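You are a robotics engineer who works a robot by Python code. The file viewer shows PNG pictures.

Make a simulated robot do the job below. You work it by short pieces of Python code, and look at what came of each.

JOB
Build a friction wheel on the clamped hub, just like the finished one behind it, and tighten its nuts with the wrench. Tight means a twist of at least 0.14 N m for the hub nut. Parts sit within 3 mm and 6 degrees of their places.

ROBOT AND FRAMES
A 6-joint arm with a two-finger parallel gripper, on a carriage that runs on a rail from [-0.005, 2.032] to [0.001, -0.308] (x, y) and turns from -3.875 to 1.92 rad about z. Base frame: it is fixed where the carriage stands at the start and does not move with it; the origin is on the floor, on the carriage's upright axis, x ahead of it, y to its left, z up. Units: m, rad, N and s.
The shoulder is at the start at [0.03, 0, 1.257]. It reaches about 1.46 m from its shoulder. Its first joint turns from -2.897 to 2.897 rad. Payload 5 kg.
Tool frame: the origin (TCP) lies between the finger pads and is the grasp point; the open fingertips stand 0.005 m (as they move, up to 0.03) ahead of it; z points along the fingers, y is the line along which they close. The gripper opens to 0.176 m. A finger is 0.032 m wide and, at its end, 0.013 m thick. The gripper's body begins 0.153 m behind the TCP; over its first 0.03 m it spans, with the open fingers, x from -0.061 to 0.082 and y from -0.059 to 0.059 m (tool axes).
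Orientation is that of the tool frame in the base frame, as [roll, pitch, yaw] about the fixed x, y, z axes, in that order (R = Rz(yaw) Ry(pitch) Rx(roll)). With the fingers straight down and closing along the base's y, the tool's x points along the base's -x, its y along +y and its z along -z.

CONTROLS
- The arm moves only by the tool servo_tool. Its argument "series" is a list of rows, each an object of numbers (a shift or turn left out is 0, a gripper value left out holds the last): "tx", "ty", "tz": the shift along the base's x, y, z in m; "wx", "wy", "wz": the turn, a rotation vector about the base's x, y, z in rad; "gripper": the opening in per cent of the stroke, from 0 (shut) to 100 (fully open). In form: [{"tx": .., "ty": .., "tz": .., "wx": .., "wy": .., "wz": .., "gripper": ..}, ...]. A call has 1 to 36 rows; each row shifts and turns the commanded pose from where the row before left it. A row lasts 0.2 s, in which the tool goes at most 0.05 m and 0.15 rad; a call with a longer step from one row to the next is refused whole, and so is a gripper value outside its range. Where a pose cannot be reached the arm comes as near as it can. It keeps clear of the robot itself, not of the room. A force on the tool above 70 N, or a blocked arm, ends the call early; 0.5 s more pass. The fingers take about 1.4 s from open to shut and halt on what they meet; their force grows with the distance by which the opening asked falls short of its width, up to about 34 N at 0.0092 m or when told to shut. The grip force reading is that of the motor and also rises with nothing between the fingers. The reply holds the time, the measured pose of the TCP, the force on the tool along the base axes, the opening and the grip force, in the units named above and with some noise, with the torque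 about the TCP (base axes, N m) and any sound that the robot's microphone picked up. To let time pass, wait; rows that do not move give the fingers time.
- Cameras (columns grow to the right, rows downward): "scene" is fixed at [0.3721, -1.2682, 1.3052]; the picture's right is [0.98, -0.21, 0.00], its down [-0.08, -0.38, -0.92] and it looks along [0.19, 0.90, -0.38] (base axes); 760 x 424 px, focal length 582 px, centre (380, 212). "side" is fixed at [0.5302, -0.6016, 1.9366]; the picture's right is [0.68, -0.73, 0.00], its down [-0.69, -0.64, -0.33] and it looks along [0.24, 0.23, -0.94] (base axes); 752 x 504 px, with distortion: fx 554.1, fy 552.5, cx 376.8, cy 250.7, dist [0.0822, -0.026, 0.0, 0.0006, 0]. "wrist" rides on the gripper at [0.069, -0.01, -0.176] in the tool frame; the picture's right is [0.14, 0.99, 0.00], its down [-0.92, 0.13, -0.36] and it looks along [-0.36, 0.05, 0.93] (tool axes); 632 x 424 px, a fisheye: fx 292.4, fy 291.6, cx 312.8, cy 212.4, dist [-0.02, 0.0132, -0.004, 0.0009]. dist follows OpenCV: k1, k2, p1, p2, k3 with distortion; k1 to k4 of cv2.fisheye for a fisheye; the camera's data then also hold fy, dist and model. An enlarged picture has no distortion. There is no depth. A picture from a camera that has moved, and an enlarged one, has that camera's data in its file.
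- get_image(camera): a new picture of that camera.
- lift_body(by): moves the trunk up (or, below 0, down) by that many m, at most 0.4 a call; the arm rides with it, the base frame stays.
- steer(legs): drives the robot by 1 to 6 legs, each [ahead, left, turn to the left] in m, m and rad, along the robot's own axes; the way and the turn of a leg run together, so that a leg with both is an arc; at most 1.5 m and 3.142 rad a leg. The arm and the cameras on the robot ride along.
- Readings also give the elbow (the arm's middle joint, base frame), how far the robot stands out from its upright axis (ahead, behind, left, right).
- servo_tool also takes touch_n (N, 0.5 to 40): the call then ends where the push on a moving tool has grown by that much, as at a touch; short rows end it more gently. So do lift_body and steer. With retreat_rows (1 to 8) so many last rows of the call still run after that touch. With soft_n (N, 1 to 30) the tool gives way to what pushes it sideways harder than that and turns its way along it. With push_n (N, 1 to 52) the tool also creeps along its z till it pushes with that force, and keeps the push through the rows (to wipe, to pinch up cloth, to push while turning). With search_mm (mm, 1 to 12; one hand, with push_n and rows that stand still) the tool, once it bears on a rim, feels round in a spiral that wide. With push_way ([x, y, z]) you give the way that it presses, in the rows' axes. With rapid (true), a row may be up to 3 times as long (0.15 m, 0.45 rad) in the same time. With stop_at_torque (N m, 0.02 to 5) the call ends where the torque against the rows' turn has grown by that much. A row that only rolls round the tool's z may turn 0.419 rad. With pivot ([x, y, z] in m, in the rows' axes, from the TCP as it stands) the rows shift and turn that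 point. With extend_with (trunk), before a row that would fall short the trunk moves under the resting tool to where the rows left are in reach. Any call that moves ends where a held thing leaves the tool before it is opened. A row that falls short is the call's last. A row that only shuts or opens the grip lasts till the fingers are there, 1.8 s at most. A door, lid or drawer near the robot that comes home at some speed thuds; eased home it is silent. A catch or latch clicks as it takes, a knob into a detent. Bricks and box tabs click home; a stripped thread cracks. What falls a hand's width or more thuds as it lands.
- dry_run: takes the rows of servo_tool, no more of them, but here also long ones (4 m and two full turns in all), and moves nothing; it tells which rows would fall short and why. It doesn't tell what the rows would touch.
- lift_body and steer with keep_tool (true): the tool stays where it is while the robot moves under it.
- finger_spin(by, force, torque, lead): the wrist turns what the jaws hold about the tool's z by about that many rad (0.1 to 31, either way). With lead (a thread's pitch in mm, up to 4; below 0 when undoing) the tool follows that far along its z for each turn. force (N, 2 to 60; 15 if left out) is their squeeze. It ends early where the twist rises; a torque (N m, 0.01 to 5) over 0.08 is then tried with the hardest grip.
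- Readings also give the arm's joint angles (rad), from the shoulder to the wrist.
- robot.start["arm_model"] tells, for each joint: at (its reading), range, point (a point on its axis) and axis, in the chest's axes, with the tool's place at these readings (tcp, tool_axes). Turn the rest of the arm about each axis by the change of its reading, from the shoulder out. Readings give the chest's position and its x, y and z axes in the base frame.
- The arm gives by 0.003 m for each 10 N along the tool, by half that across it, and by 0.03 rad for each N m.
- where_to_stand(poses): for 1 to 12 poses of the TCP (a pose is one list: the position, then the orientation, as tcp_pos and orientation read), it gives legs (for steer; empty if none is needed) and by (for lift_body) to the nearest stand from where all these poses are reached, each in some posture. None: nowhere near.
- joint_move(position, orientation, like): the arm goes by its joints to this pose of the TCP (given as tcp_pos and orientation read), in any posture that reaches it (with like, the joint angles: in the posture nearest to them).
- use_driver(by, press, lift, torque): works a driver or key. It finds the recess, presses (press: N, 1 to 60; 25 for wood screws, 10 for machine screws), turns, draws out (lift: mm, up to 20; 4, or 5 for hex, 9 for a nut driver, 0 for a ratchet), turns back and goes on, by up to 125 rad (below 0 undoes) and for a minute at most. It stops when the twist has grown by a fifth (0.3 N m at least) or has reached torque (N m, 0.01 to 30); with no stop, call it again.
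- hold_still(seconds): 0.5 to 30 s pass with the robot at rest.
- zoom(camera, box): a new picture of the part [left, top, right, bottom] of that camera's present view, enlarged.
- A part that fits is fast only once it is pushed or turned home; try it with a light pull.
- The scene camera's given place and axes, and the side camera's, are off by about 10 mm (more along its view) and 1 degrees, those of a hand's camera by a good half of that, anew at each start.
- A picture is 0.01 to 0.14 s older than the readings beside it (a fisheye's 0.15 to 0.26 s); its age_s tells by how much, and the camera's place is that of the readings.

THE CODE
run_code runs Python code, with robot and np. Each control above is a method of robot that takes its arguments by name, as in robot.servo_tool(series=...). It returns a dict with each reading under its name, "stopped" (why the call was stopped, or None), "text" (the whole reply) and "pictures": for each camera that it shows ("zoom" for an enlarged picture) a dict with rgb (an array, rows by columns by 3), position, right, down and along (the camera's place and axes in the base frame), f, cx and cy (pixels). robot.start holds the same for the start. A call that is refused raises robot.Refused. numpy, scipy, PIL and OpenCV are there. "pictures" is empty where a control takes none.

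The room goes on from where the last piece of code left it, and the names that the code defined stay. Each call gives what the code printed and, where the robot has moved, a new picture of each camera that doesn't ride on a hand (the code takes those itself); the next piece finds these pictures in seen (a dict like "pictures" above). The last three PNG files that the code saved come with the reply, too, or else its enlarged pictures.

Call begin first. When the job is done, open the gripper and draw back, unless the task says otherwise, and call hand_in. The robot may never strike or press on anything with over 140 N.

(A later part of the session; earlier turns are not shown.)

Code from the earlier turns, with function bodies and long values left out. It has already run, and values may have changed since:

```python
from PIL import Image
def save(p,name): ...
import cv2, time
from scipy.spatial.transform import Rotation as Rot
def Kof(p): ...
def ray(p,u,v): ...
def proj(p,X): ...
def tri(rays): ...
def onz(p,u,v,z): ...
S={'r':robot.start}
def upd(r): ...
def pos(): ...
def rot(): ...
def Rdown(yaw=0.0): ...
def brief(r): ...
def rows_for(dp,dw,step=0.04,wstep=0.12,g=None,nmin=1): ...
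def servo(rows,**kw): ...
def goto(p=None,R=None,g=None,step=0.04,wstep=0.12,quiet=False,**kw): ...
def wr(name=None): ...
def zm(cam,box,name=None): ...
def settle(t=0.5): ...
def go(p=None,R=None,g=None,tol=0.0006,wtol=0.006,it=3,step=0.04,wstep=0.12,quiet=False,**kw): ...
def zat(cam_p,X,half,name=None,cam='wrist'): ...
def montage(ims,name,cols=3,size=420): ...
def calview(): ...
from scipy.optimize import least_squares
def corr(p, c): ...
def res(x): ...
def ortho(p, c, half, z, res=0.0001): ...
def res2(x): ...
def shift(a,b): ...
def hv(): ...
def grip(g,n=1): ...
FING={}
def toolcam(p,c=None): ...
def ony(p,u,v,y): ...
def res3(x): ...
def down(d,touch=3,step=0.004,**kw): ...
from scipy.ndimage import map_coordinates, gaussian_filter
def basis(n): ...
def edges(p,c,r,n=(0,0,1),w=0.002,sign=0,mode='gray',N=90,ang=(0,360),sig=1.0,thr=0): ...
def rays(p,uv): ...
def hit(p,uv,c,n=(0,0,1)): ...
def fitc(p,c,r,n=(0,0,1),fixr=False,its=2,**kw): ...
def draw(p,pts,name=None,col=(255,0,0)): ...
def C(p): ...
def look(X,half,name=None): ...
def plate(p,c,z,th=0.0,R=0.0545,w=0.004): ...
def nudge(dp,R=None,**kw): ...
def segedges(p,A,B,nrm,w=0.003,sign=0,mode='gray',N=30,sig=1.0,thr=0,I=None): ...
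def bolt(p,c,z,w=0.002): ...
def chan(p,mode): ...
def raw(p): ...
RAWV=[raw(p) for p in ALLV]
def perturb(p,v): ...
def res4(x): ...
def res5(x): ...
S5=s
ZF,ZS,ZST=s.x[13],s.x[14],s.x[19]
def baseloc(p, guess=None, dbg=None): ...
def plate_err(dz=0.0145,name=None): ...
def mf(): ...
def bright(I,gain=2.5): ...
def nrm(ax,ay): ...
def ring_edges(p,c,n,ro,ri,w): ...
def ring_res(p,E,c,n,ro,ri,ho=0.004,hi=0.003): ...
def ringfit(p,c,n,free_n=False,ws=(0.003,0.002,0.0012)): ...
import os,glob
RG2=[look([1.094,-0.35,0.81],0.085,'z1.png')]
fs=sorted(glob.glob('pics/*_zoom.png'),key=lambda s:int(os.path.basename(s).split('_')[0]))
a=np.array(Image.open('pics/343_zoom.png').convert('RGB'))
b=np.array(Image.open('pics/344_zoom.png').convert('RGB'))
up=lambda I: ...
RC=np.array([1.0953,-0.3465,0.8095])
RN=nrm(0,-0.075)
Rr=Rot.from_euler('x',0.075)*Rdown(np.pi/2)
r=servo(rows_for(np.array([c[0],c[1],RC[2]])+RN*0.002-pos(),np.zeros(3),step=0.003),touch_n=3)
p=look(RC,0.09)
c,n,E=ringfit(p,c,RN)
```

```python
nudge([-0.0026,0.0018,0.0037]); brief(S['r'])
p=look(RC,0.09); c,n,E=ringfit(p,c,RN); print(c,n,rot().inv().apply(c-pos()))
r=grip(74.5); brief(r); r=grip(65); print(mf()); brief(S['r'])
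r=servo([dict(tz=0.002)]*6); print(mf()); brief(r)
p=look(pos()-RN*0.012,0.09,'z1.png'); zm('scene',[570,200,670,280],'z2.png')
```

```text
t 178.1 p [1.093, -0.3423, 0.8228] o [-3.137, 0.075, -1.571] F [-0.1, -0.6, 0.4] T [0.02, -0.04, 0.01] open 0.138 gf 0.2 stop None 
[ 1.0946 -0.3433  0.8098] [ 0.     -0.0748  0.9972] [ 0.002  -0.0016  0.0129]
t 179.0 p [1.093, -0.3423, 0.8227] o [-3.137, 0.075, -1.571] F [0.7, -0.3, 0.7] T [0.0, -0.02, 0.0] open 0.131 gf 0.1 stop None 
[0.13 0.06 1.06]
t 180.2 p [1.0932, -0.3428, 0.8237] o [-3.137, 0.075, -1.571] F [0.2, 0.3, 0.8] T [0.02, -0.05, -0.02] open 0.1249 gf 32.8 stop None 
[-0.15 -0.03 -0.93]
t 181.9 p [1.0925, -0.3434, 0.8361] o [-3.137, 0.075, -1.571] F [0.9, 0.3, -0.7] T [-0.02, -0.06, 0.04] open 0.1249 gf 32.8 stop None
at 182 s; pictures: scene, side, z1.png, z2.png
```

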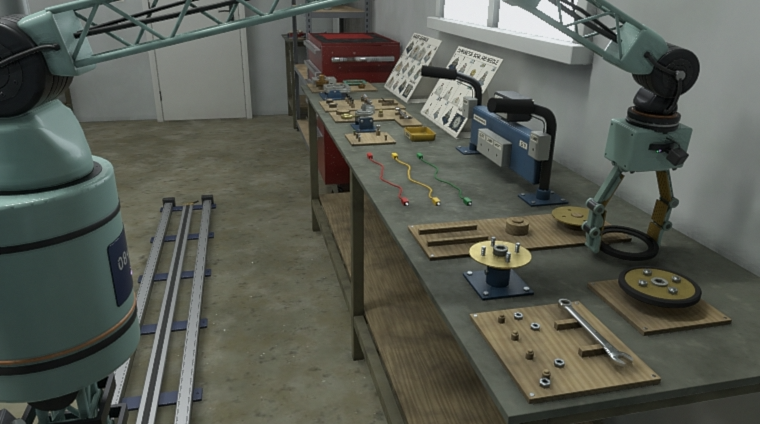

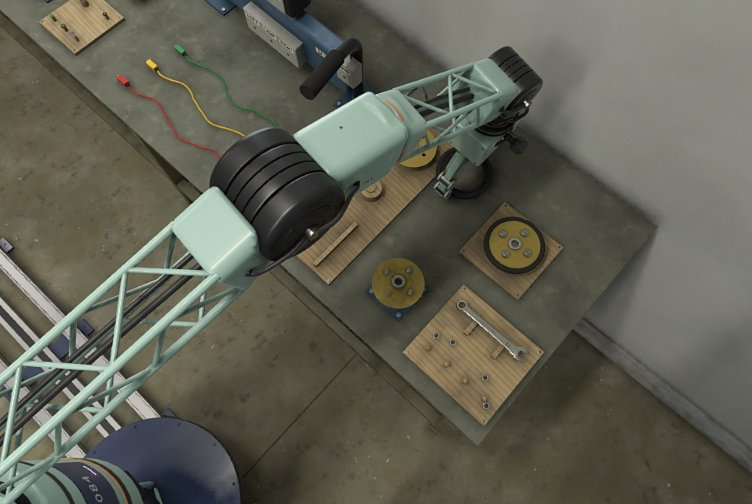

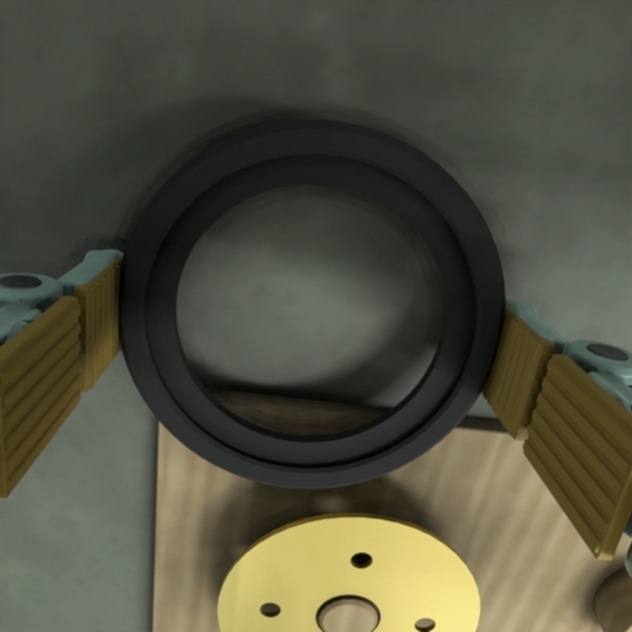

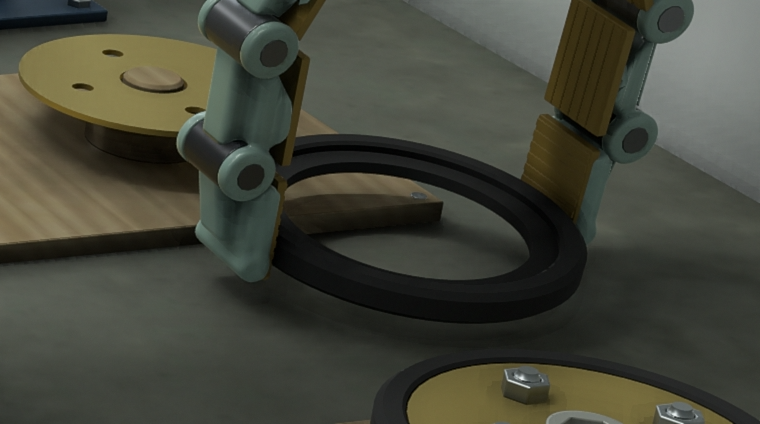

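```python
def ring_hand(name=None):
    z=zm('wrist',[210,100,430,320]); q=toolcam(z)
    c,n,E=ringfit(q,S.get('rh',[0,0,0.0125]),[0,0,-1.],free_n=True,ws=(0.004,0.003,0.002,0.0012))
    if name: draw(q,np.vstack(E),name)
    return c,n,z
c,n,z0=ring_hand(); print(c,n)
settle(2); c,n,z1=ring_hand(); print(c,n)
r=servo([dict(tz=0.004)]*4); settle(); brief(r); c,n,z2=ring_hand('z1.png'); print(c,n)
settle(2); c,n,z3=ring_hand(); print(c,n); brief(S['r'])
```

```text
[ 0.     -0.0001  0.0111] [ 0.0349 -0.0281 -0.999 ]
[ 0.0001 -0.0001  0.0112] [ 0.0347 -0.03   -0.9989]
t 185.6 p [1.0925, -0.3424, 0.8495] o [-3.139, 0.075, -1.571] F [-0.1, 0.2, -0.1] T [-0.02, 0.0, 0.04] open 0.1249 gf 32.4 stop None 
[ 0.002  -0.0022  0.0111] [ 0.0544 -0.0185 -0.9983]
[ 0.002  -0.0022  0.0111] [ 0.0534 -0.0183 -0.9984]
t 188.1 p [1.0927, -0.3424, 0.8498] o [-3.137, 0.075, -1.571] F [-0.8, 0.8, -0.8] T [-0.03, 0.0, -0.02] open 0.1249 gf 32.0 stop None
at 188 s; pictures: scene, side, z1.png
```

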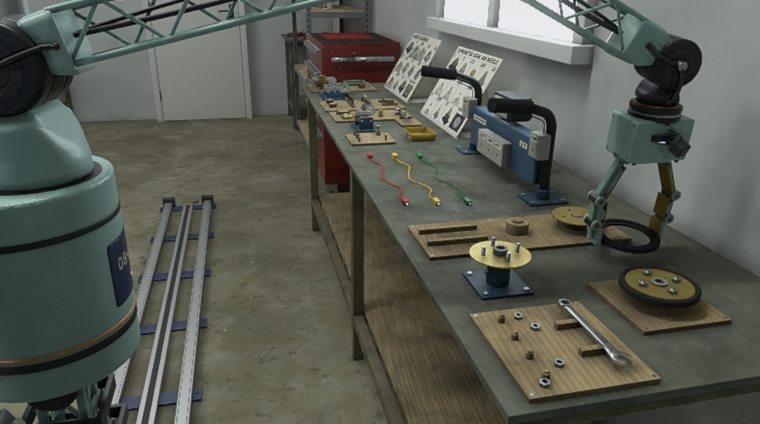

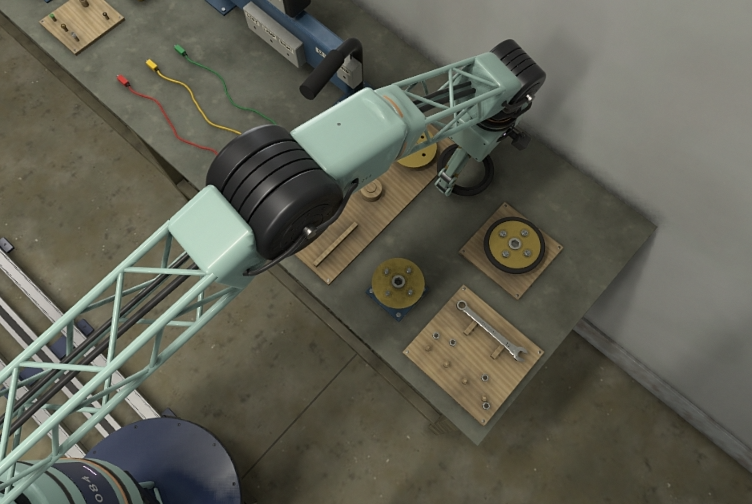

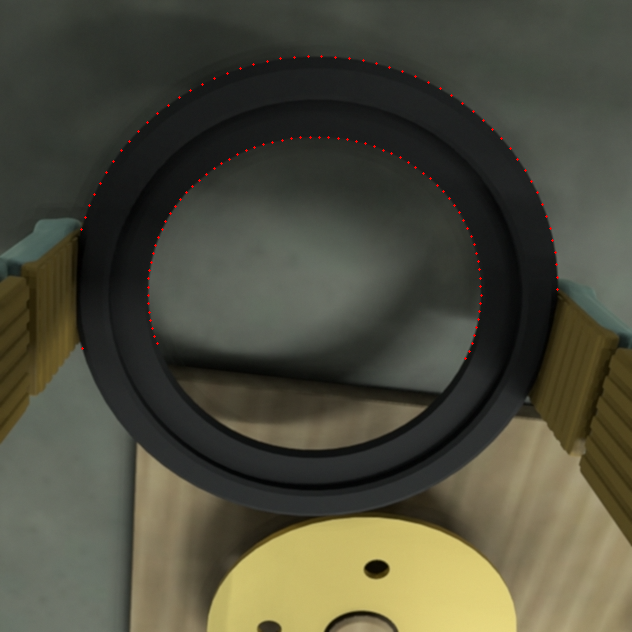

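```python
def ring_edges(p,c,n,ro,ri,w,ho=0.004,hi=0.003):
    a,b,n=basis(n); G=gaussian_filter(chan(p,'gray'),1.0); L=60*np.log(G+5); H,W=G.shape; out=[]; rr=np.linspace(-w,w,41)
    for r,sg,h in((ro,1,ho),(ri,-1,hi)):
        pts=[]
        for t in np.linspace(0,2*np.pi,120,endpoint=False):
            u=np.cos(t)*a+np.sin(t)*b; P=c+u*r; away=((P-p['position'])@u)*sg>0
            P=P+n*h*(1 if away else -1)
            uv=proj(p,P+np.outer(rr,u*sg))
            if uv.min()<2 or uv[:,0].max()>W-3 or uv[:,1].max()>H-3: continue
            v=map_coordinates(L,uv[:,::-1].T,order=3,prefilter=False); g=np.gradient(v)/np.linalg.norm(uv[1]-uv[0]); k=g.argmax()
            if 0<k<40 and g[k]>2.0: pts.append(uv[k])
        out.append(np.array(pts).reshape(-1,2))
    return out
for z in(z0,z1,z2,z3):
    q=toolcam(z); c,n,E=ringfit(q,[0,0,0.012],[0,0,-1.],free_n=True,ws=(0.004,0.003,0.002,0.0012)); print(c,n,z['cx'],z['cy'],z['f'],q['position'])
montage([z1['rgb'],draw(q,np.vstack(E))],'m.png',cols=2,size=632)
```

```text
[0.0001 0.     0.0122] [ 0.0138 -0.0213 -0.9997] 292.9 323.4 746.6 [ 0.0688 -0.014  -0.1778]
[ 0.0002 -0.0001  0.0121] [ 0.0128 -0.0216 -0.9997] 292.9 323.4 746.6 [ 0.0689 -0.0141 -0.1778]
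[ 0.002  -0.0022  0.012 ] [ 0.0437 -0.027  -0.9987] 292.9 323.4 746.6 [ 0.0708 -0.0162 -0.1778]
[ 0.002  -0.0022  0.012 ] [ 0.0437 -0.0266 -0.9987] 292.9 323.4 746.6 [ 0.0708 -0.0162 -0.1778]
at 188 s; pictures: m.png
```

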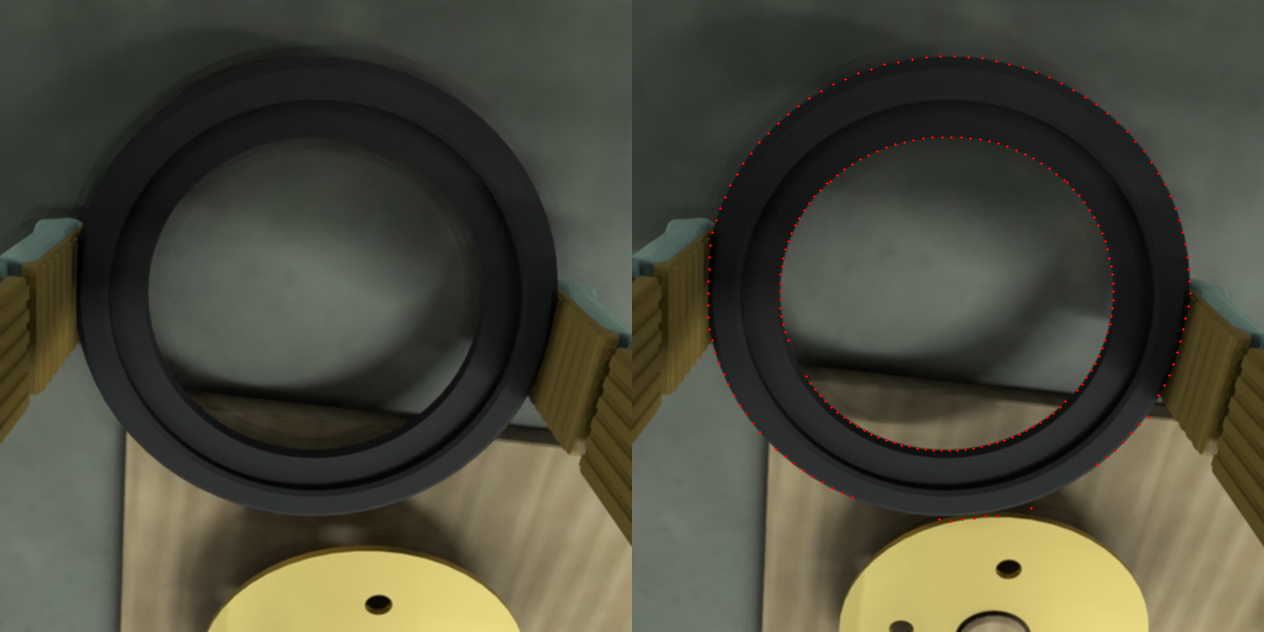

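```python
def rawtool(p):
    Ri=p['R'].inv(); A=Ri.as_matrix()@np.c_[p['right'],p['down'],p['along']]
    return Ri.apply(np.array(p['position'])-p['tcp']),A
for p in RAWV+[z0,z1,z2,z3]+[FING[g][1] for g in FING]:
    t,A=rawtool(p); print((t*1e3).round(1),A[:,2].round(4),A[:,0].round(4))
```

```text
[  70.1   -8.1 -177.4] [-0.3592  0.0494  0.932 ] [0.137  0.9906 0.0003]
[  68.4   -8.9 -178.8] [-0.359  0.051  0.932] [ 0.1372  0.9905 -0.0013]
[  68.8   -8.  -176.9] [-0.3594  0.05    0.9318] [0.1388 0.9903 0.0004]
[  68.7   -9.6 -178.3] [-0.3587  0.0476  0.9322] [0.1375 0.9905 0.0023]
[  67.1  -10.7 -176.5] [-0.3574  0.0493  0.9326] [0.1403 0.9901 0.0015]
[  68.4   -8.5 -177.7] [-0.3569  0.0475  0.9329] [0.1362 0.9907 0.0017]
[  70.4   -9.1 -177.3] [-0.3609  0.0501  0.9313] [0.1383 0.9904 0.0003]
[  70.2  -11.  -177.8] [-0.359   0.0532  0.9318] [ 0.1365  0.9906 -0.0039]
[  69.2  -11.1 -176.3] [-0.3591  0.051   0.9319] [ 0.1393  0.9903 -0.0005]
[  70.2   -9.9 -177.1] [-0.3618  0.0481  0.931 ] [0.1372 0.9905 0.0022]
[  70.6   -8.4 -177.2] [-0.3603  0.0505  0.9315] [ 0.1358  0.9907 -0.0012]
[  67.5   -8.7 -178.1] [-0.3595  0.0512  0.9317] [ 0.1397  0.9903 -0.0005]
[  67.6   -8.8 -178.1] [-0.3595  0.0513  0.9317] [ 0.1397  0.9902 -0.0005]
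[  69.5  -10.9 -178.2] [-0.3599  0.05    0.9316] [0.1385 0.9903 0.0004]
[  69.5  -10.9 -178.2] [-0.3599  0.0499  0.9317] [0.1385 0.9903 0.0005]
[  69.8   -8.8 -176.8] [-0.3602  0.0505  0.9315] [ 0.1382  0.9904 -0.0002]
[  69.8   -8.8 -176.8] [-0.3602  0.0505  0.9315] [ 0.1382  0.9904 -0.0002]
[  69.8   -8.8 -176.9] [-0.3603  0.0505  0.9315] [ 0.1382  0.9904 -0.0002]
[  69.8   -8.8 -176.8] [-0.3602  0.0505  0.9315] [ 0.1382  0.9904 -0.0003]
at 188 s; pictures: none, as the robot has not moved
```

```python
TT=[rawtool(p) for p in RAWV+[z0,z2,FING[0][1]]]
MT=np.mean([t for t,A in TT],0); U,_,Vt=np.linalg.svd(np.mean([A for t,A in TT],0)); MA=U@Vt; print(MT,MA)
def viatcp(p):
    q=dict(p); q['position']=p['tcp']+p['R'].apply(MT); q['right'],q['down'],q['along']=(p['R'].as_matrix()@MA).T; return q
print('own place',(S5.x[21:].reshape(-1,6)*1e3).std(0))
RAW0=RAWV; FING0=FING
RAWV=[viatcp(p) for p in RAW0]; FING={g:(w,viatcp(z),op) for g,(w,z,op) in FING0.items()}
s=least_squares(res5,S5.x,x_scale=0.001,loss='soft_l1',max_nfev=30); S6=s
print('via tcp',(s.x[21:].reshape(-1,6)*1e3).std(0)); print(s.x[:10]);print(s.x[10:21]);print((s.x[21:].reshape(-1,6)*1e3).round(1)); print(s.fun[-142:-120].round(1),S5.cost,S6.cost)
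```

```text
[ 0.0692 -0.0094 -0.1775] [[ 0.1379 -0.9229 -0.3594]
 [ 0.9904  0.1285  0.05  ]
 [ 0.0001 -0.3628  0.9319]]
own place [1.1844 0.9235 0.4152 1.3739 1.5846 0.677 ]
via tcp [0.7588 0.5568 0.525  1.4705 1.8759 1.3521]
[-0.0045 -0.0023 -0.0005 -0.0034 -0.0053  0.0127  0.019   0.0222  0.0258  0.0157]
[ 0.7904 -0.4163  0.8735  0.8593  0.8056  0.0129  0.0419  0.048   0.0018  0.8771  0.032 ]
[[-0.1 -0.   0.3  1.1  1.  -0.4]
 [-0.4 -1.3  0.6  0.8 -0.7 -0.6]
 [ 1.1 -0.2  0.   0.9  2.3  0.6]
 [-1.   0.8  0.9 -2.9 -2.1  0.7]
 [ 0.9 -0.4 -0.7  1.4  0.4  3. ]
 [-0.3  0.1  0.  -1.3 -1.7 -2.6]
 [ 0.2  0.8 -0.4 -2.1 -0.4  0.6]
 [-1.6 -0.1  0.   0.5 -5.2 -1.6]
 [ 0.7  0.1 -0.9  0.4 -0.1  0.6]
 [ 0.2 -0.4 -0.5 -0.3  0.3 -0.2]
 [-0.2  0.5  0.5  2.1  0.6 -0.1]]
[ 0.3  0.6 -1.3 -0.2  0.1 -0.8 -0.3  0.2  0.   0.8 -0.5 -0.7 -0.7 -0.1 -0.6  1.   1.7  2.2  0.  -1.5 -0.2  0. ] 391.39079092833106 388.2914470936888
at 188 s; pictures: none, as the robot has not moved
```

```python
CC=S6.x[:6].copy(); HUB=S6.x[10:13].copy()
def C(p): return corr(viatcp(p),CC)
def toolcam(p,c=None):
    q=corr(viatcp(p),CC if c is None else c); Ri=p['R'].inv()
    q['position']=Ri.apply(q['position']-p['tcp'])
    for k in('right','down','along'): q[k]=Ri.apply(q[k])
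    return q
def held(r):
    if r['stopped']: raise RuntimeError(r['stopped'])
    return r
held(goto(pos()+[0,-0.005,0.075],step=0.015,quiet=True))
held(go([0.90,-0.40,0.93],Rdown(0),it=0,wstep=0.08,step=0.02))
held(go([HUB[0],HUB[1],0.915],Rdown(0),it=0,step=0.02))
c,n,z=ring_hand('z1.png'); print(c,n); zm('scene',[450,195,570,290],'z2.png')
```

```text
t 194.7 p [0.9009, -0.4006, 0.9289] o [3.141, -0.001, -3.136] F [0.0, 0.0, -0.5] T [0.0, -0.04, -0.01] open 0.1249 gf 32.3 stop None 
t 196.9 p [0.7906, -0.414, 0.9173] o [3.14, 0.001, 3.141] F [-0.3, 0.2, -0.3] T [-0.02, 0.0, -0.01] open 0.1249 gf 32.6 stop None 
[ 0.0023 -0.      0.0125] [ 0.0248 -0.0335 -0.9991]
at 197 s; pictures: scene, side, z1.png, z2.png
```

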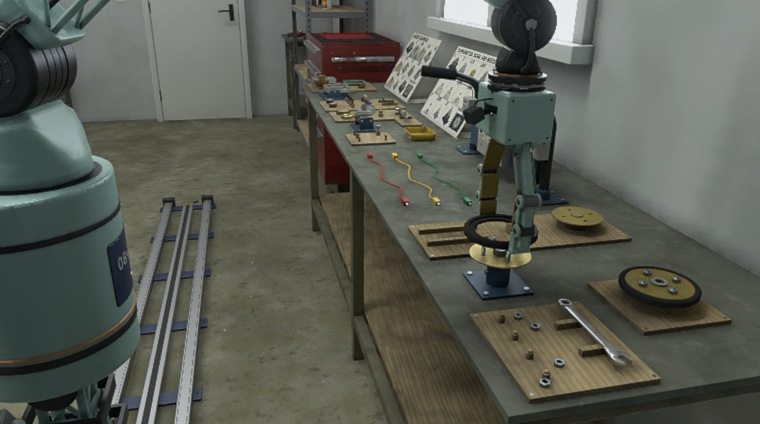

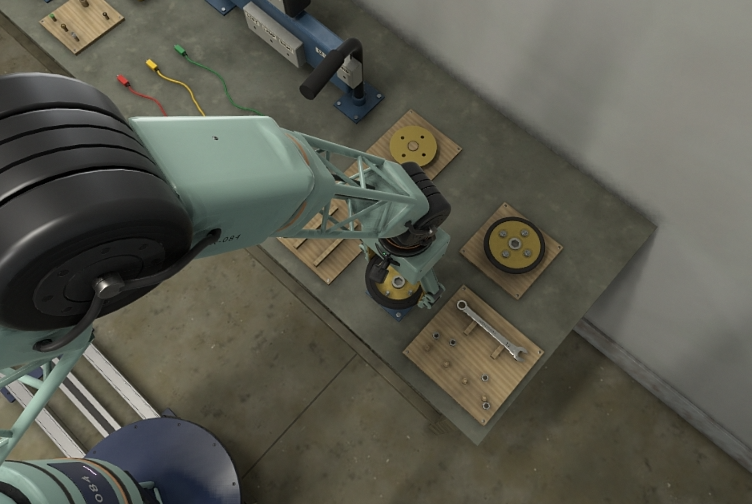

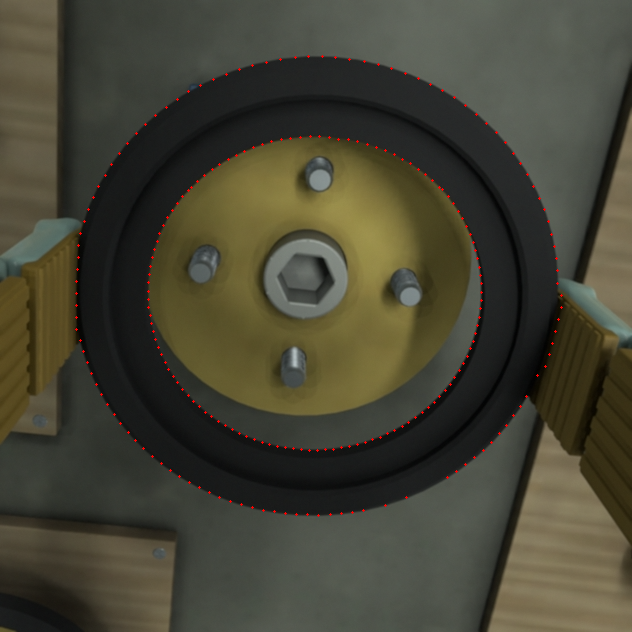

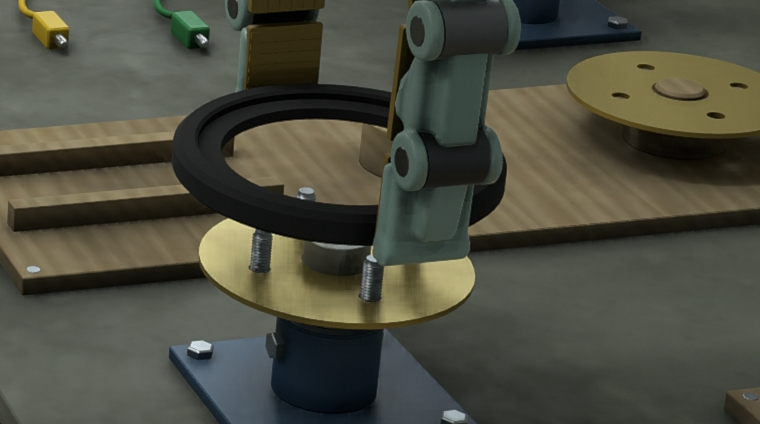

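```python
RH=c.copy()
def boss(p,g=None,w=0.004):
    c,r,q,uv=fitc(p,HUB if g is None else g,0.0129,w=w,sign=1,mode='yel',ang=(-100,100),N=60,fixr=True,its=3)
    return c,q,uv
def ring_err(name=None):
    z=zm('wrist',[210,100,430,320]); p=C(z); b,q,uv=boss(p)
    c,n,E=ringfit(toolcam(z),RH,[0,0,-1.],free_n=True,ws=(0.002,0.0012)); cw=pos()+rot().apply(c)
    if name: draw(p,np.vstack(E+[uv]),name)
    return np.r_[(b-cw)[:2],0],q,c,n
servo(rows_for(np.array([HUB[0]+0.0023,HUB[1],0.885])-pos(),np.zeros(3),step=0.004),touch_n=3); settle(); brief(S['r'])
for i in range(8):
    e,q,c,n=ring_err('z1.png'); print(i,(e*1e3).round(2),q,c,n,pos())
    if np.linalg.norm(e)<0.0005: break
    servo([dict(tx=e[0]*0.7,ty=e[1]*0.7)]); settle()
zm('scene',[450,215,560,295],'z2.png')
```

```text
t 199.6 p [0.7909, -0.4177, 0.8833] o [3.14, 0.001, 3.141] F [0.6, 0.2, -1.0] T [-0.01, 0.02, 0.01] open 0.1249 gf 32.8 stop None 
0 [0.82 2.05 0.  ] 0.9333333333333333 [ 0.0021 -0.0001  0.0125] [ 0.     -0.0171 -0.9999] [ 0.7909 -0.4177  0.8833]
1 [0.3  0.76 0.  ] 0.8333333333333334 [ 0.0021 -0.0002  0.0127] [ 0.0026 -0.0167 -0.9999] [ 0.7928 -0.4163  0.8849]
2 [ 0.17 -0.25  0.  ] 0.8333333333333334 [ 0.0021 -0.0002  0.0128] [ 0.0049 -0.0164 -0.9999] [ 0.7925 -0.4164  0.8846]
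at 202 s; pictures: scene, side, z1.png, z2.png
```

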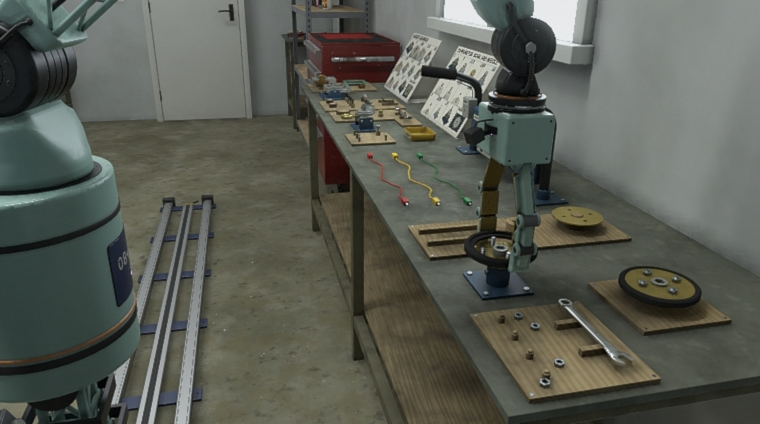

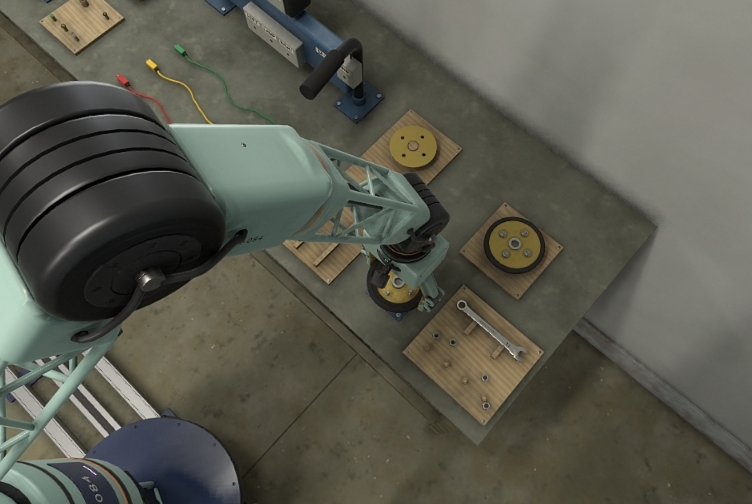

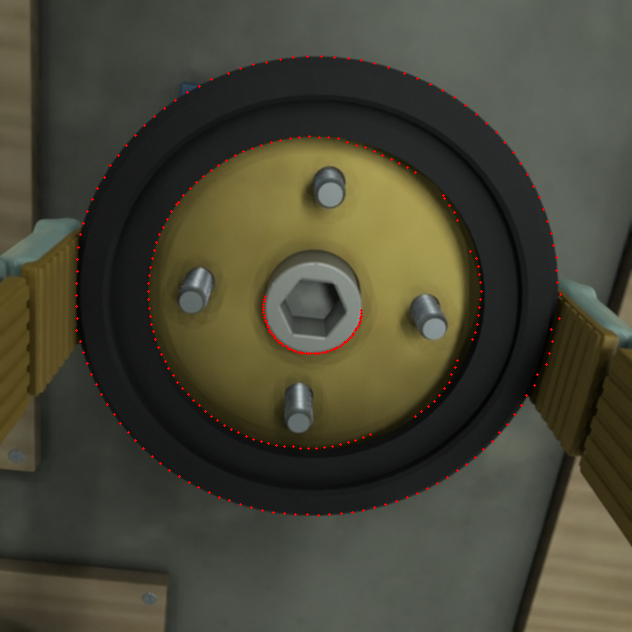

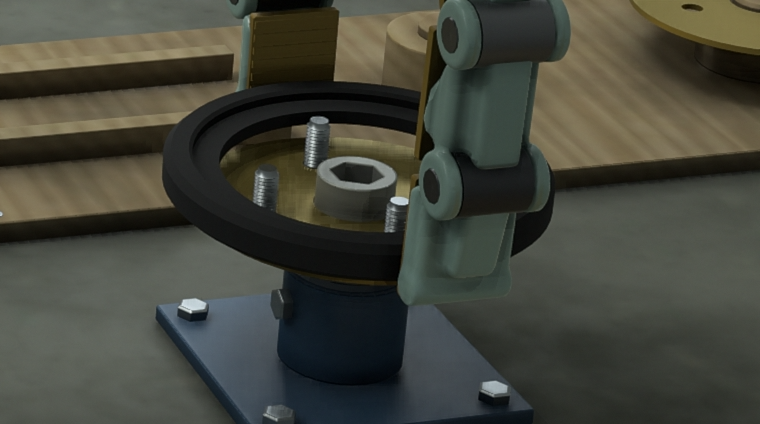

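```python
for i in range(5):
    r=servo([dict(tx=e[0]*0.25,ty=e[1]*0.25,tz=-0.001)]*2+[dict(tz=-0.0005)],touch_n=4); F=mf()
    e,q,c,n=ring_err('z1.png'); print(i,bool(r['stopped']),(e*1e3).round(2),q,c,n,pos(),F)
    if r['stopped'] or F[2]>2: break
zm('scene',[450,215,560,295],'z2.png')
```

```text
0 False [0.16 0.24 0.  ] 0.85 [ 0.0021 -0.0001  0.0128] [ 0.006  -0.0147 -0.9999] [ 0.7928 -0.4163  0.8814] [ 0.03 -0.04 -0.56]
1 False [-0.1  0.3  0. ] 0.8833333333333333 [ 0.0021 -0.0002  0.0127] [ 0.0051 -0.0204 -0.9998] [ 0.7929 -0.4168  0.879 ] [-0.08 -0.17 -0.65]
2 False [0.23 0.43 0.  ] 0.85 [ 0.0021 -0.0002  0.0129] [ 0.0089 -0.0208 -0.9997] [ 0.7929 -0.4166  0.8773] [ 0.1  -0.38  1.83]
3 True [-0.01 -0.07  0.  ] 0.9 [ 0.0021 -0.0002  0.0129] [ 0.0087 -0.0205 -0.9998] [ 0.7924 -0.4166  0.8769] [-0.54  0.19  1.37]
at 208 s; pictures: scene, side, z1.png, z2.png
```

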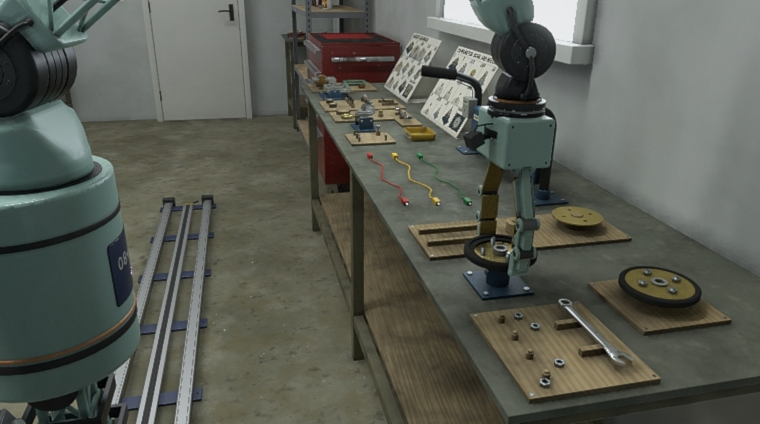

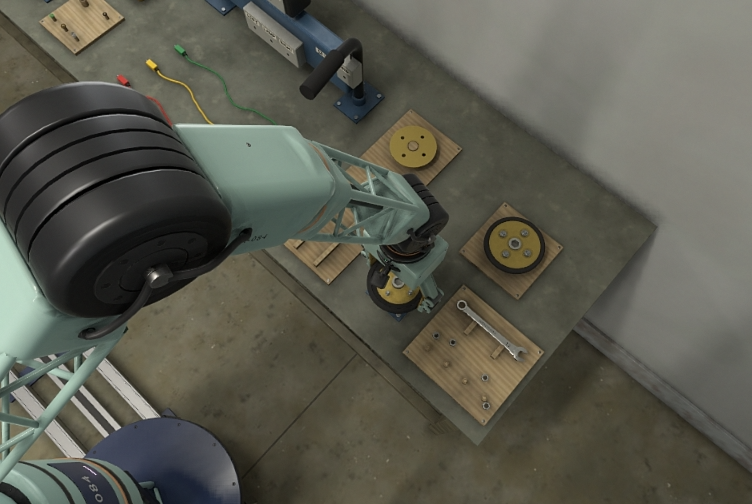

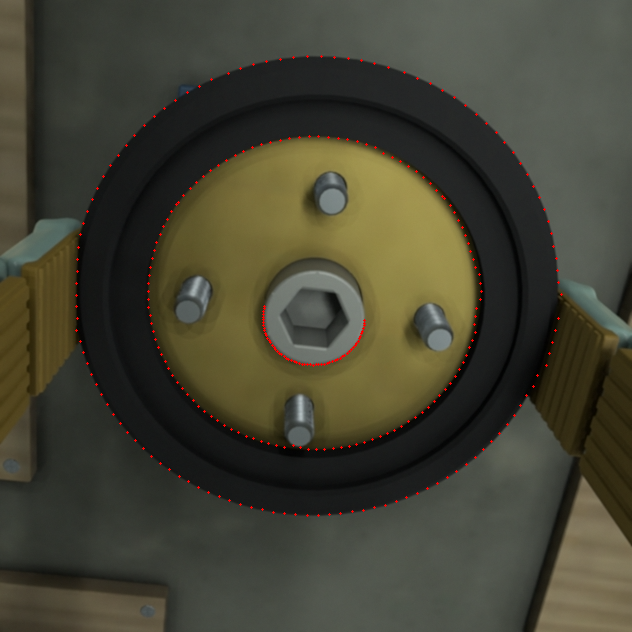

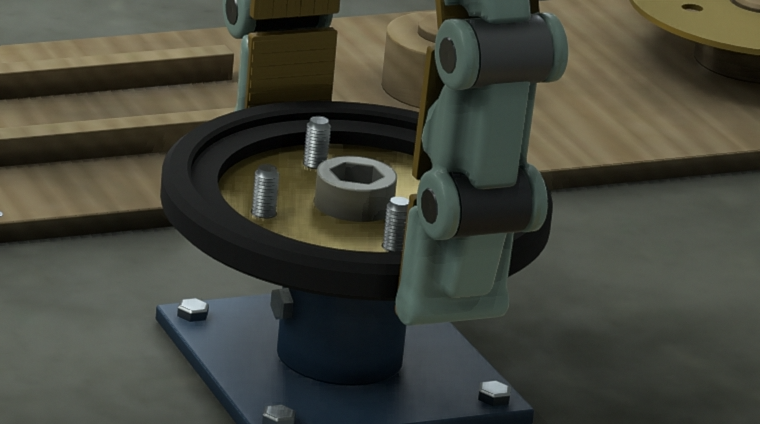

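```python
r=grip(80); brief(r)
goto(pos()+[0,0,0.05],step=0.015,quiet=True); settle()
p=look(HUB,0.08); b=boss(p)[0]; c,n,E=ringfit(p,[b[0],b[1],0.864],[0,0,1],free_n=True); print(b,c,n); draw(p,np.vstack(E),'z1.png')
zm('scene',[450,215,560,295],'z2.png')
P2=np.array([1.0605,-0.219,0.833])
goto([0.95,-0.26,0.93],g=68,quiet=True)
go([P2[0],P2[1],0.885],Rdown(0),it=1)
p=look(P2,0.07); f=plate(p,P2,P2[2]); print(f['c'],f['hc'],f['r'],f['bc'],f['ang'],f['q']); draw(p,f['pts'],'z3.png')
```

```text
t 208.8 p [0.7933, -0.4164, 0.876] o [-3.138, -0.003, 3.138] F [0.0, 1.3, 0.3] T [0.0, -0.02, 0.04] open 0.1406 gf 0.0 stop None 
[ 0.79   -0.4158  0.8735] [ 0.7902 -0.4156  0.8614] [-0.0034 -0.0108  0.9999]
t 214.9 p [1.0611, -0.219, 0.8845] o [3.139, 0.0, 3.136] F [0.5, 0.9, -0.4] T [0.01, -0.02, 0.01] open 0.1191 gf 0.1 stop None 
[ 1.0612 -0.2204  0.833 ] [ 1.0612 -0.2203] 0.05419603084111589 0.03234464634795801 -0.0014361995434886904 1.0
at 215 s; pictures: scene, side, z1.png, z2.png, z3.png
```

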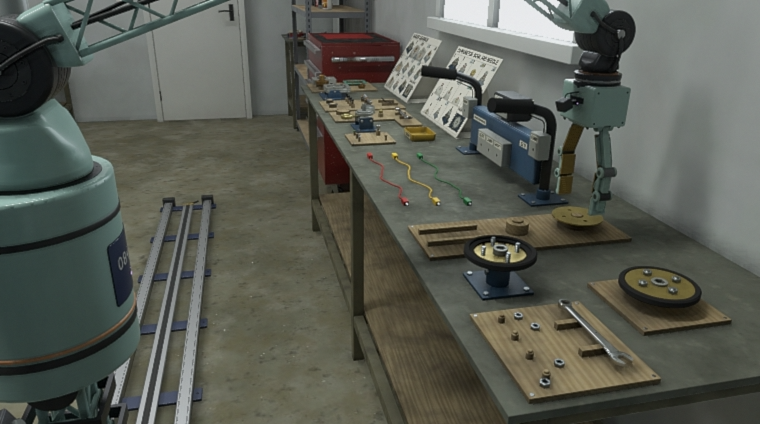

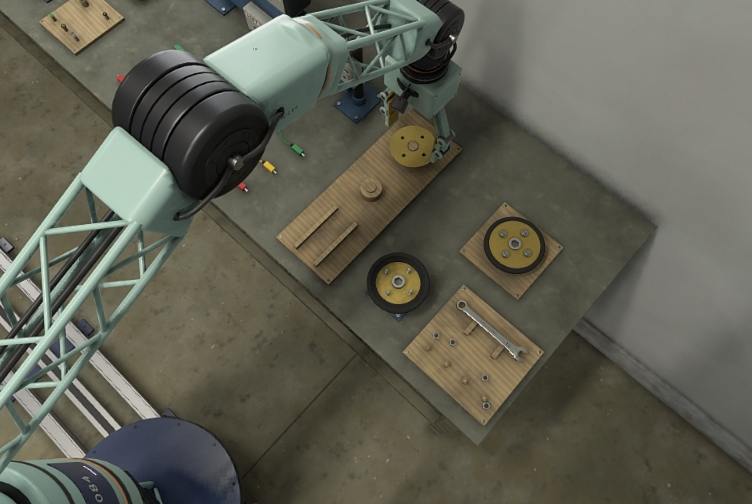

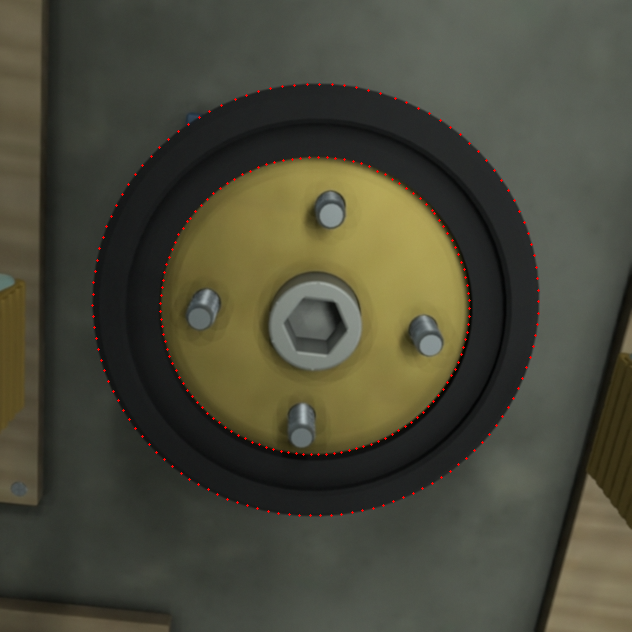

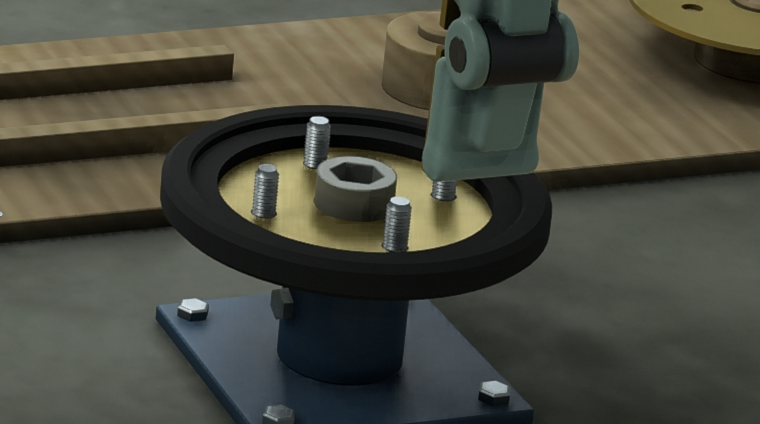

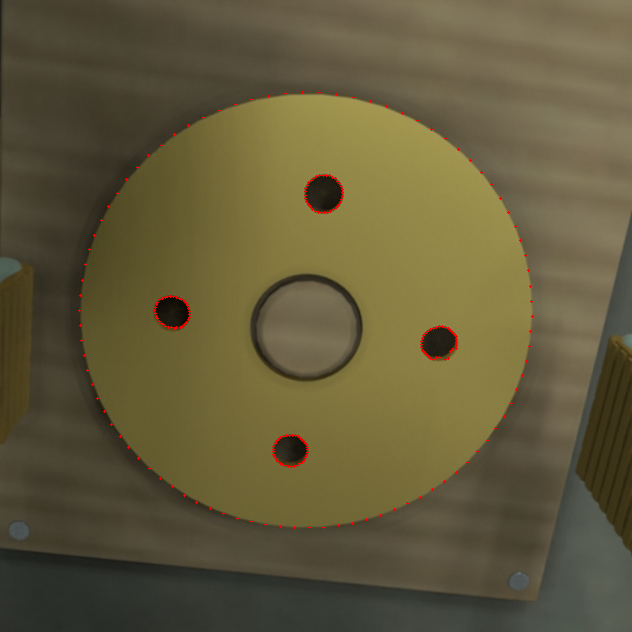

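```python
def plate_hand(z=None,dz=0.016,name=None):
    z=zm('wrist',[220,110,420,310]) if z is None else z; p=C(z); zc=z['tcp'][2]-dz
    for i in range(2):
        f=plate(p,z['tcp'],zc); h=p['position'][2]-zc; zc=p['position'][2]-h*0.05392/f['r']
    f=plate(p,f['c'],zc)
    if name: draw(p,f['pts'],name)
    return f,p
servo(rows_for(np.array([f['c'][0],f['c'][1],0.8505])-pos(),np.zeros(3),step=0.004),touch_n=3); settle(); brief(S['r'])
for i in range(6):
    f,p=plate_hand(name='z1.png'); e=f['c']-pos()+[0,0,0.016]; print((e*1e3).round(2),f['ang'],f['r'],S['r']['orientation'])
    if np.abs(e[:2]).max()<0.0008 and abs(e[2])<0.0006: break
    servo([dict(tx=e[0]*0.7,ty=e[1]*0.7,tz=e[2]*0.7)]); settle()
r=grip(63); r=grip(53); print(mf()); brief(S['r'])
f,p=plate_hand(); print(f['c']-pos(),f['ang'])
r=servo([dict(tz=0.0015)]*4); print(mf()); f,p=plate_hand(); print(f['c']-pos(),f['ang'])
settle(2); f,p=plate_hand(name='z1.png'); print(f['c']-pos(),f['ang']); brief(S['r'])
zm('scene',[535,180,625,245],'z2.png')
```

```text
t 217.7 p [1.0595, -0.2208, 0.8518] o [3.139, 0.0, 3.136] F [-0.1, -0.5, -0.1] T [-0.01, 0.01, -0.01] open 0.1191 gf 0.0 stop None 
[0.72 0.53 0.04] 0.0006561180730349393 0.05391633689050534 [3.139, 0.0, 3.136]
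[-0.15 -0.19 -0.17]
t 219.5 p [1.0595, -0.2209, 0.8519] o [3.139, 0.0, 3.136] F [0.3, 0.3, -0.4] T [0.02, 0.0, -0.01] open 0.1052 gf 33.5 stop None 
[ 0.0006 -0.0001 -0.0159] 0.0006671750202233
[ 0.   -0.01 -1.62]
[ 0.0007 -0.0001 -0.0159] -0.002909212155209464
[ 0.0007 -0.0001 -0.0159] -0.002991656535081583
t 223.4 p [1.0585, -0.2227, 0.8575] o [3.139, 0.0, 3.136] F [0.6, 1.1, -2.1] T [0.0, -0.01, 0.0] open 0.1052 gf 33.6 stop None
at 223 s; pictures: scene, side, z1.png, z2.png
```

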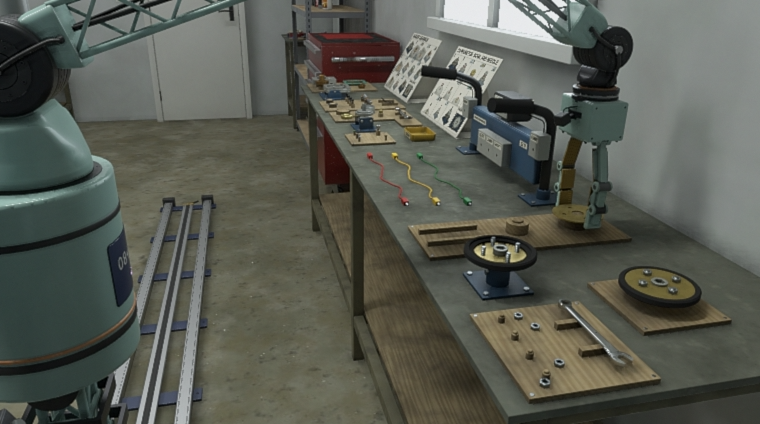

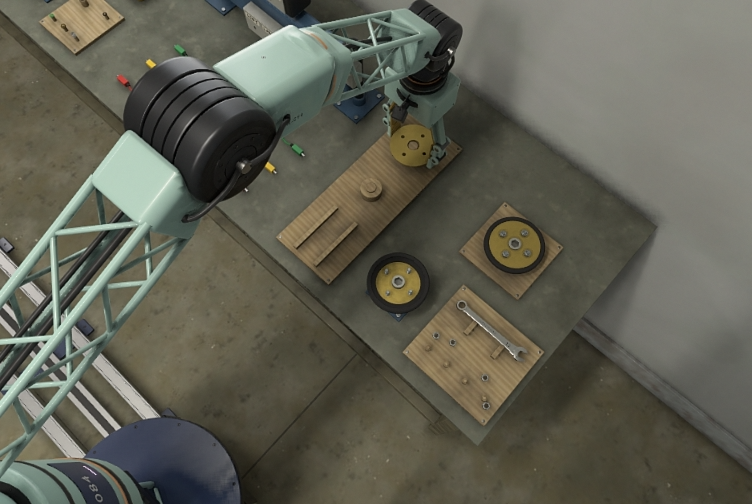

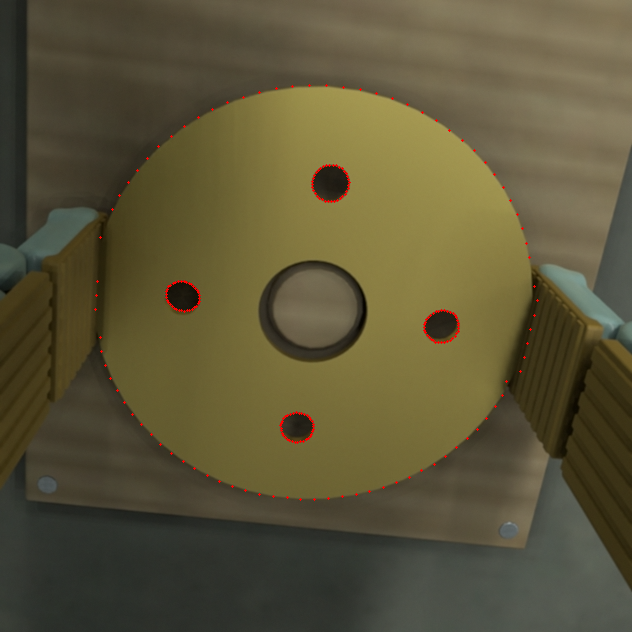

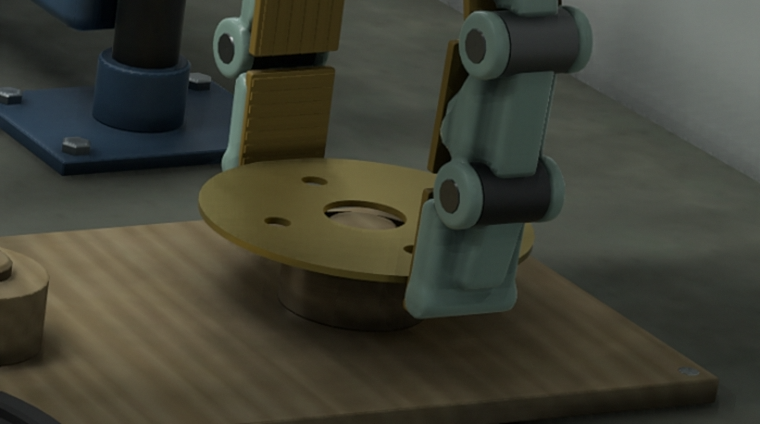

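```python
held(goto(pos()+[0,0,0.06],step=0.012,quiet=True))
held(go([HUB[0],HUB[1],0.917],Rdown(0),it=0,step=0.02))
f,p=plate_hand(); print(f['c']-pos(),f['ang'])
servo(rows_for(np.array([HUB[0]-0.0005,HUB[1],0.8985])-pos(),np.zeros(3),step=0.003),touch_n=3); settle(); brief(S['r'])
def studs_through(p,g,th=0):
    out=[];pts=[]
    for i in range(4):
        a=th+i*np.pi/2; c=np.r_[g[:2]+0.032*np.array([np.cos(a),np.sin(a)]),ZST]
        c,r,q,uv=fitc(p,c,0.0029,w=0.0012,sign=-1,fixr=True,N=36,its=3); out.append(np.r_[c[:2],q]); pts.append(uv)
    return np.array(out),np.vstack(pts)
def ring_outer(p,g):
    c=np.r_[g[:2],0.864]; n=np.array([0,0,1.])
    for w in(0.003,0.0012):
        uv=ring_edges(p,c,n,0.064,0.0452,w)[0]; P=hit(p,uv,c); uv=uv[P[:,0]-c[0]<-0.012]
        s=least_squares(lambda y: ring_res(p,[uv,uv[:1]],c+[y[0],y[1],0],n,0.064,0.0452)[:-1],[0,0],loss='cauchy',f_scale=0.0002,x_scale=0.001); c[:2]+=s.x
    return c,uv
z=zm('wrist',[210,90,430,310]); f,p=plate_hand(z); c,uv=ring_outer(p,HUB); st,pts=studs_through(p,c)
print(f['c'],f['ang'],c,st,st[:,:2].mean(0)); draw(p,np.vstack([uv,pts]),'z1.png')
```

```text
t 229.1 p [0.7924, -0.4159, 0.9206] o [-3.135, 0.001, -3.139] F [-0.3, 0.4, -2.5] T [0.02, -0.01, -0.03] open 0.1052 gf 33.5 stop None 
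[ 0.0005 -0.0003 -0.0159] 0.010351301615794735
t 231.9 p [0.79, -0.4155, 0.897] o [-3.137, -0.001, -3.139] F [-0.3, -0.6, -1.5] T [-0.04, -0.01, 0.02] open 0.1052 gf 33.4 stop None 
[ 0.7902 -0.4158  0.8822] 0.010395240361750878 [ 0.7906 -0.4158  0.864 ] [[ 0.8232 -0.4158  1.    ]
 [ 0.7908 -0.3835  0.9375]
 [ 0.7585 -0.4159  1.    ]
 [ 0.7908 -0.4482  0.92  ]] [ 0.7908 -0.4158]
at 232 s; pictures: scene, side, z1.png
```

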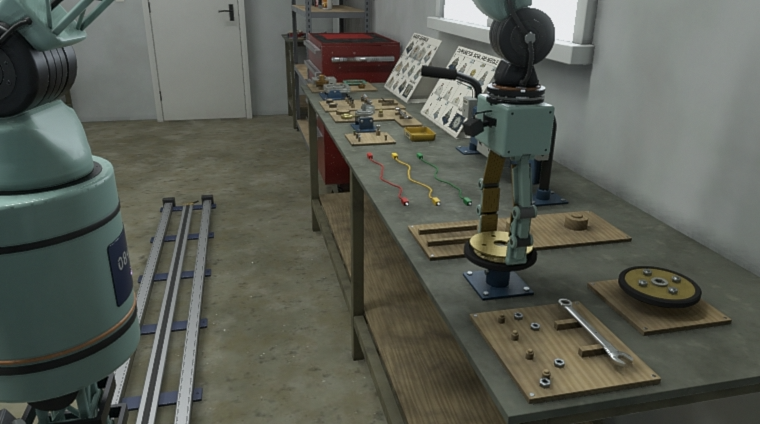

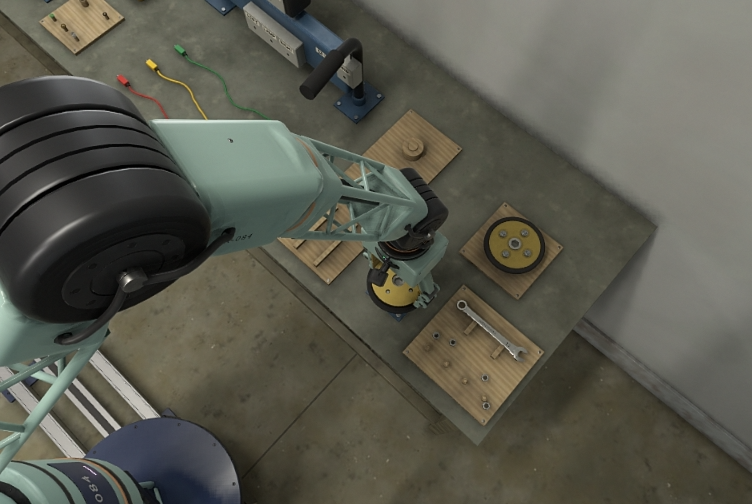

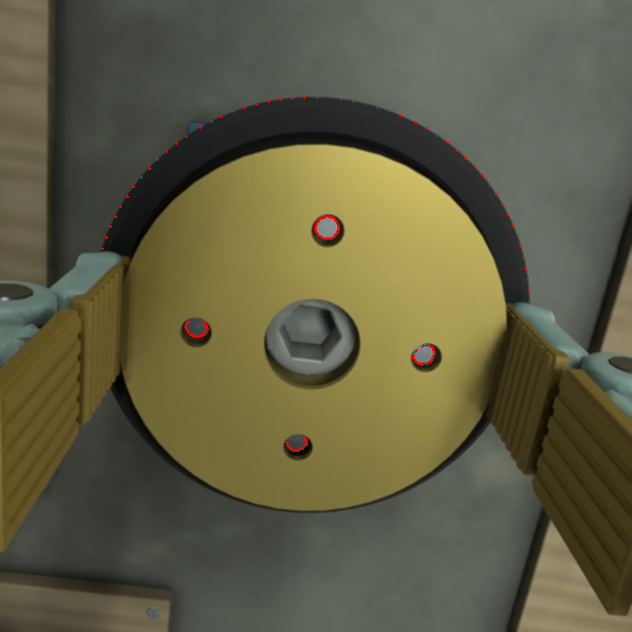

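```python
PH=Rot.from_euler('xyz',[-3.135,0.001,-3.139]).inv().apply([0.0005,-0.0003,-0.0159])
def p2_err(name='z1.png'):
    z=zm('wrist',[210,90,430,310]); p=C(z); pc=pos()+rot().apply(PH); f=plate(p,pc,pc[2]); c,uv=ring_outer(p,HUB); save(p,name)
    return np.r_[c[:2]-pc[:2],0],0.001-f['ang']
servo([dict(wz=-0.009)]); settle()
for i in range(4):
    e,a=p2_err(); print((e*1e3).round(2),a,pos())
    if np.linalg.norm(e)<0.0005: break
    servo([dict(tx=e[0]*0.7,ty=e[1]*0.7)]); settle()
for i in range(5):
    r=servo([dict(tx=e[0]*0.2,ty=e[1]*0.2,tz=-0.001)]*2+[dict(tz=-0.0003)],touch_n=4); F=mf()
    e,a=p2_err(); print(i,bool(r['stopped']),(e*1e3).round(2),a,pos(),F)
    if r['stopped'] or F[2]>1: break
zm('scene',[450,215,560,295],'z2.png')
```

```text
[0.06 0.07 0.  ] -0.0009259174205930481 [ 0.79   -0.4156  0.8966]
0 True [0.23 0.87 0.  ] -0.0008077818395425278 [ 0.7901 -0.4159  0.8965] [-0.41 -0.69  0.33]
at 235 s; pictures: scene, side, z1.png, z2.png
```

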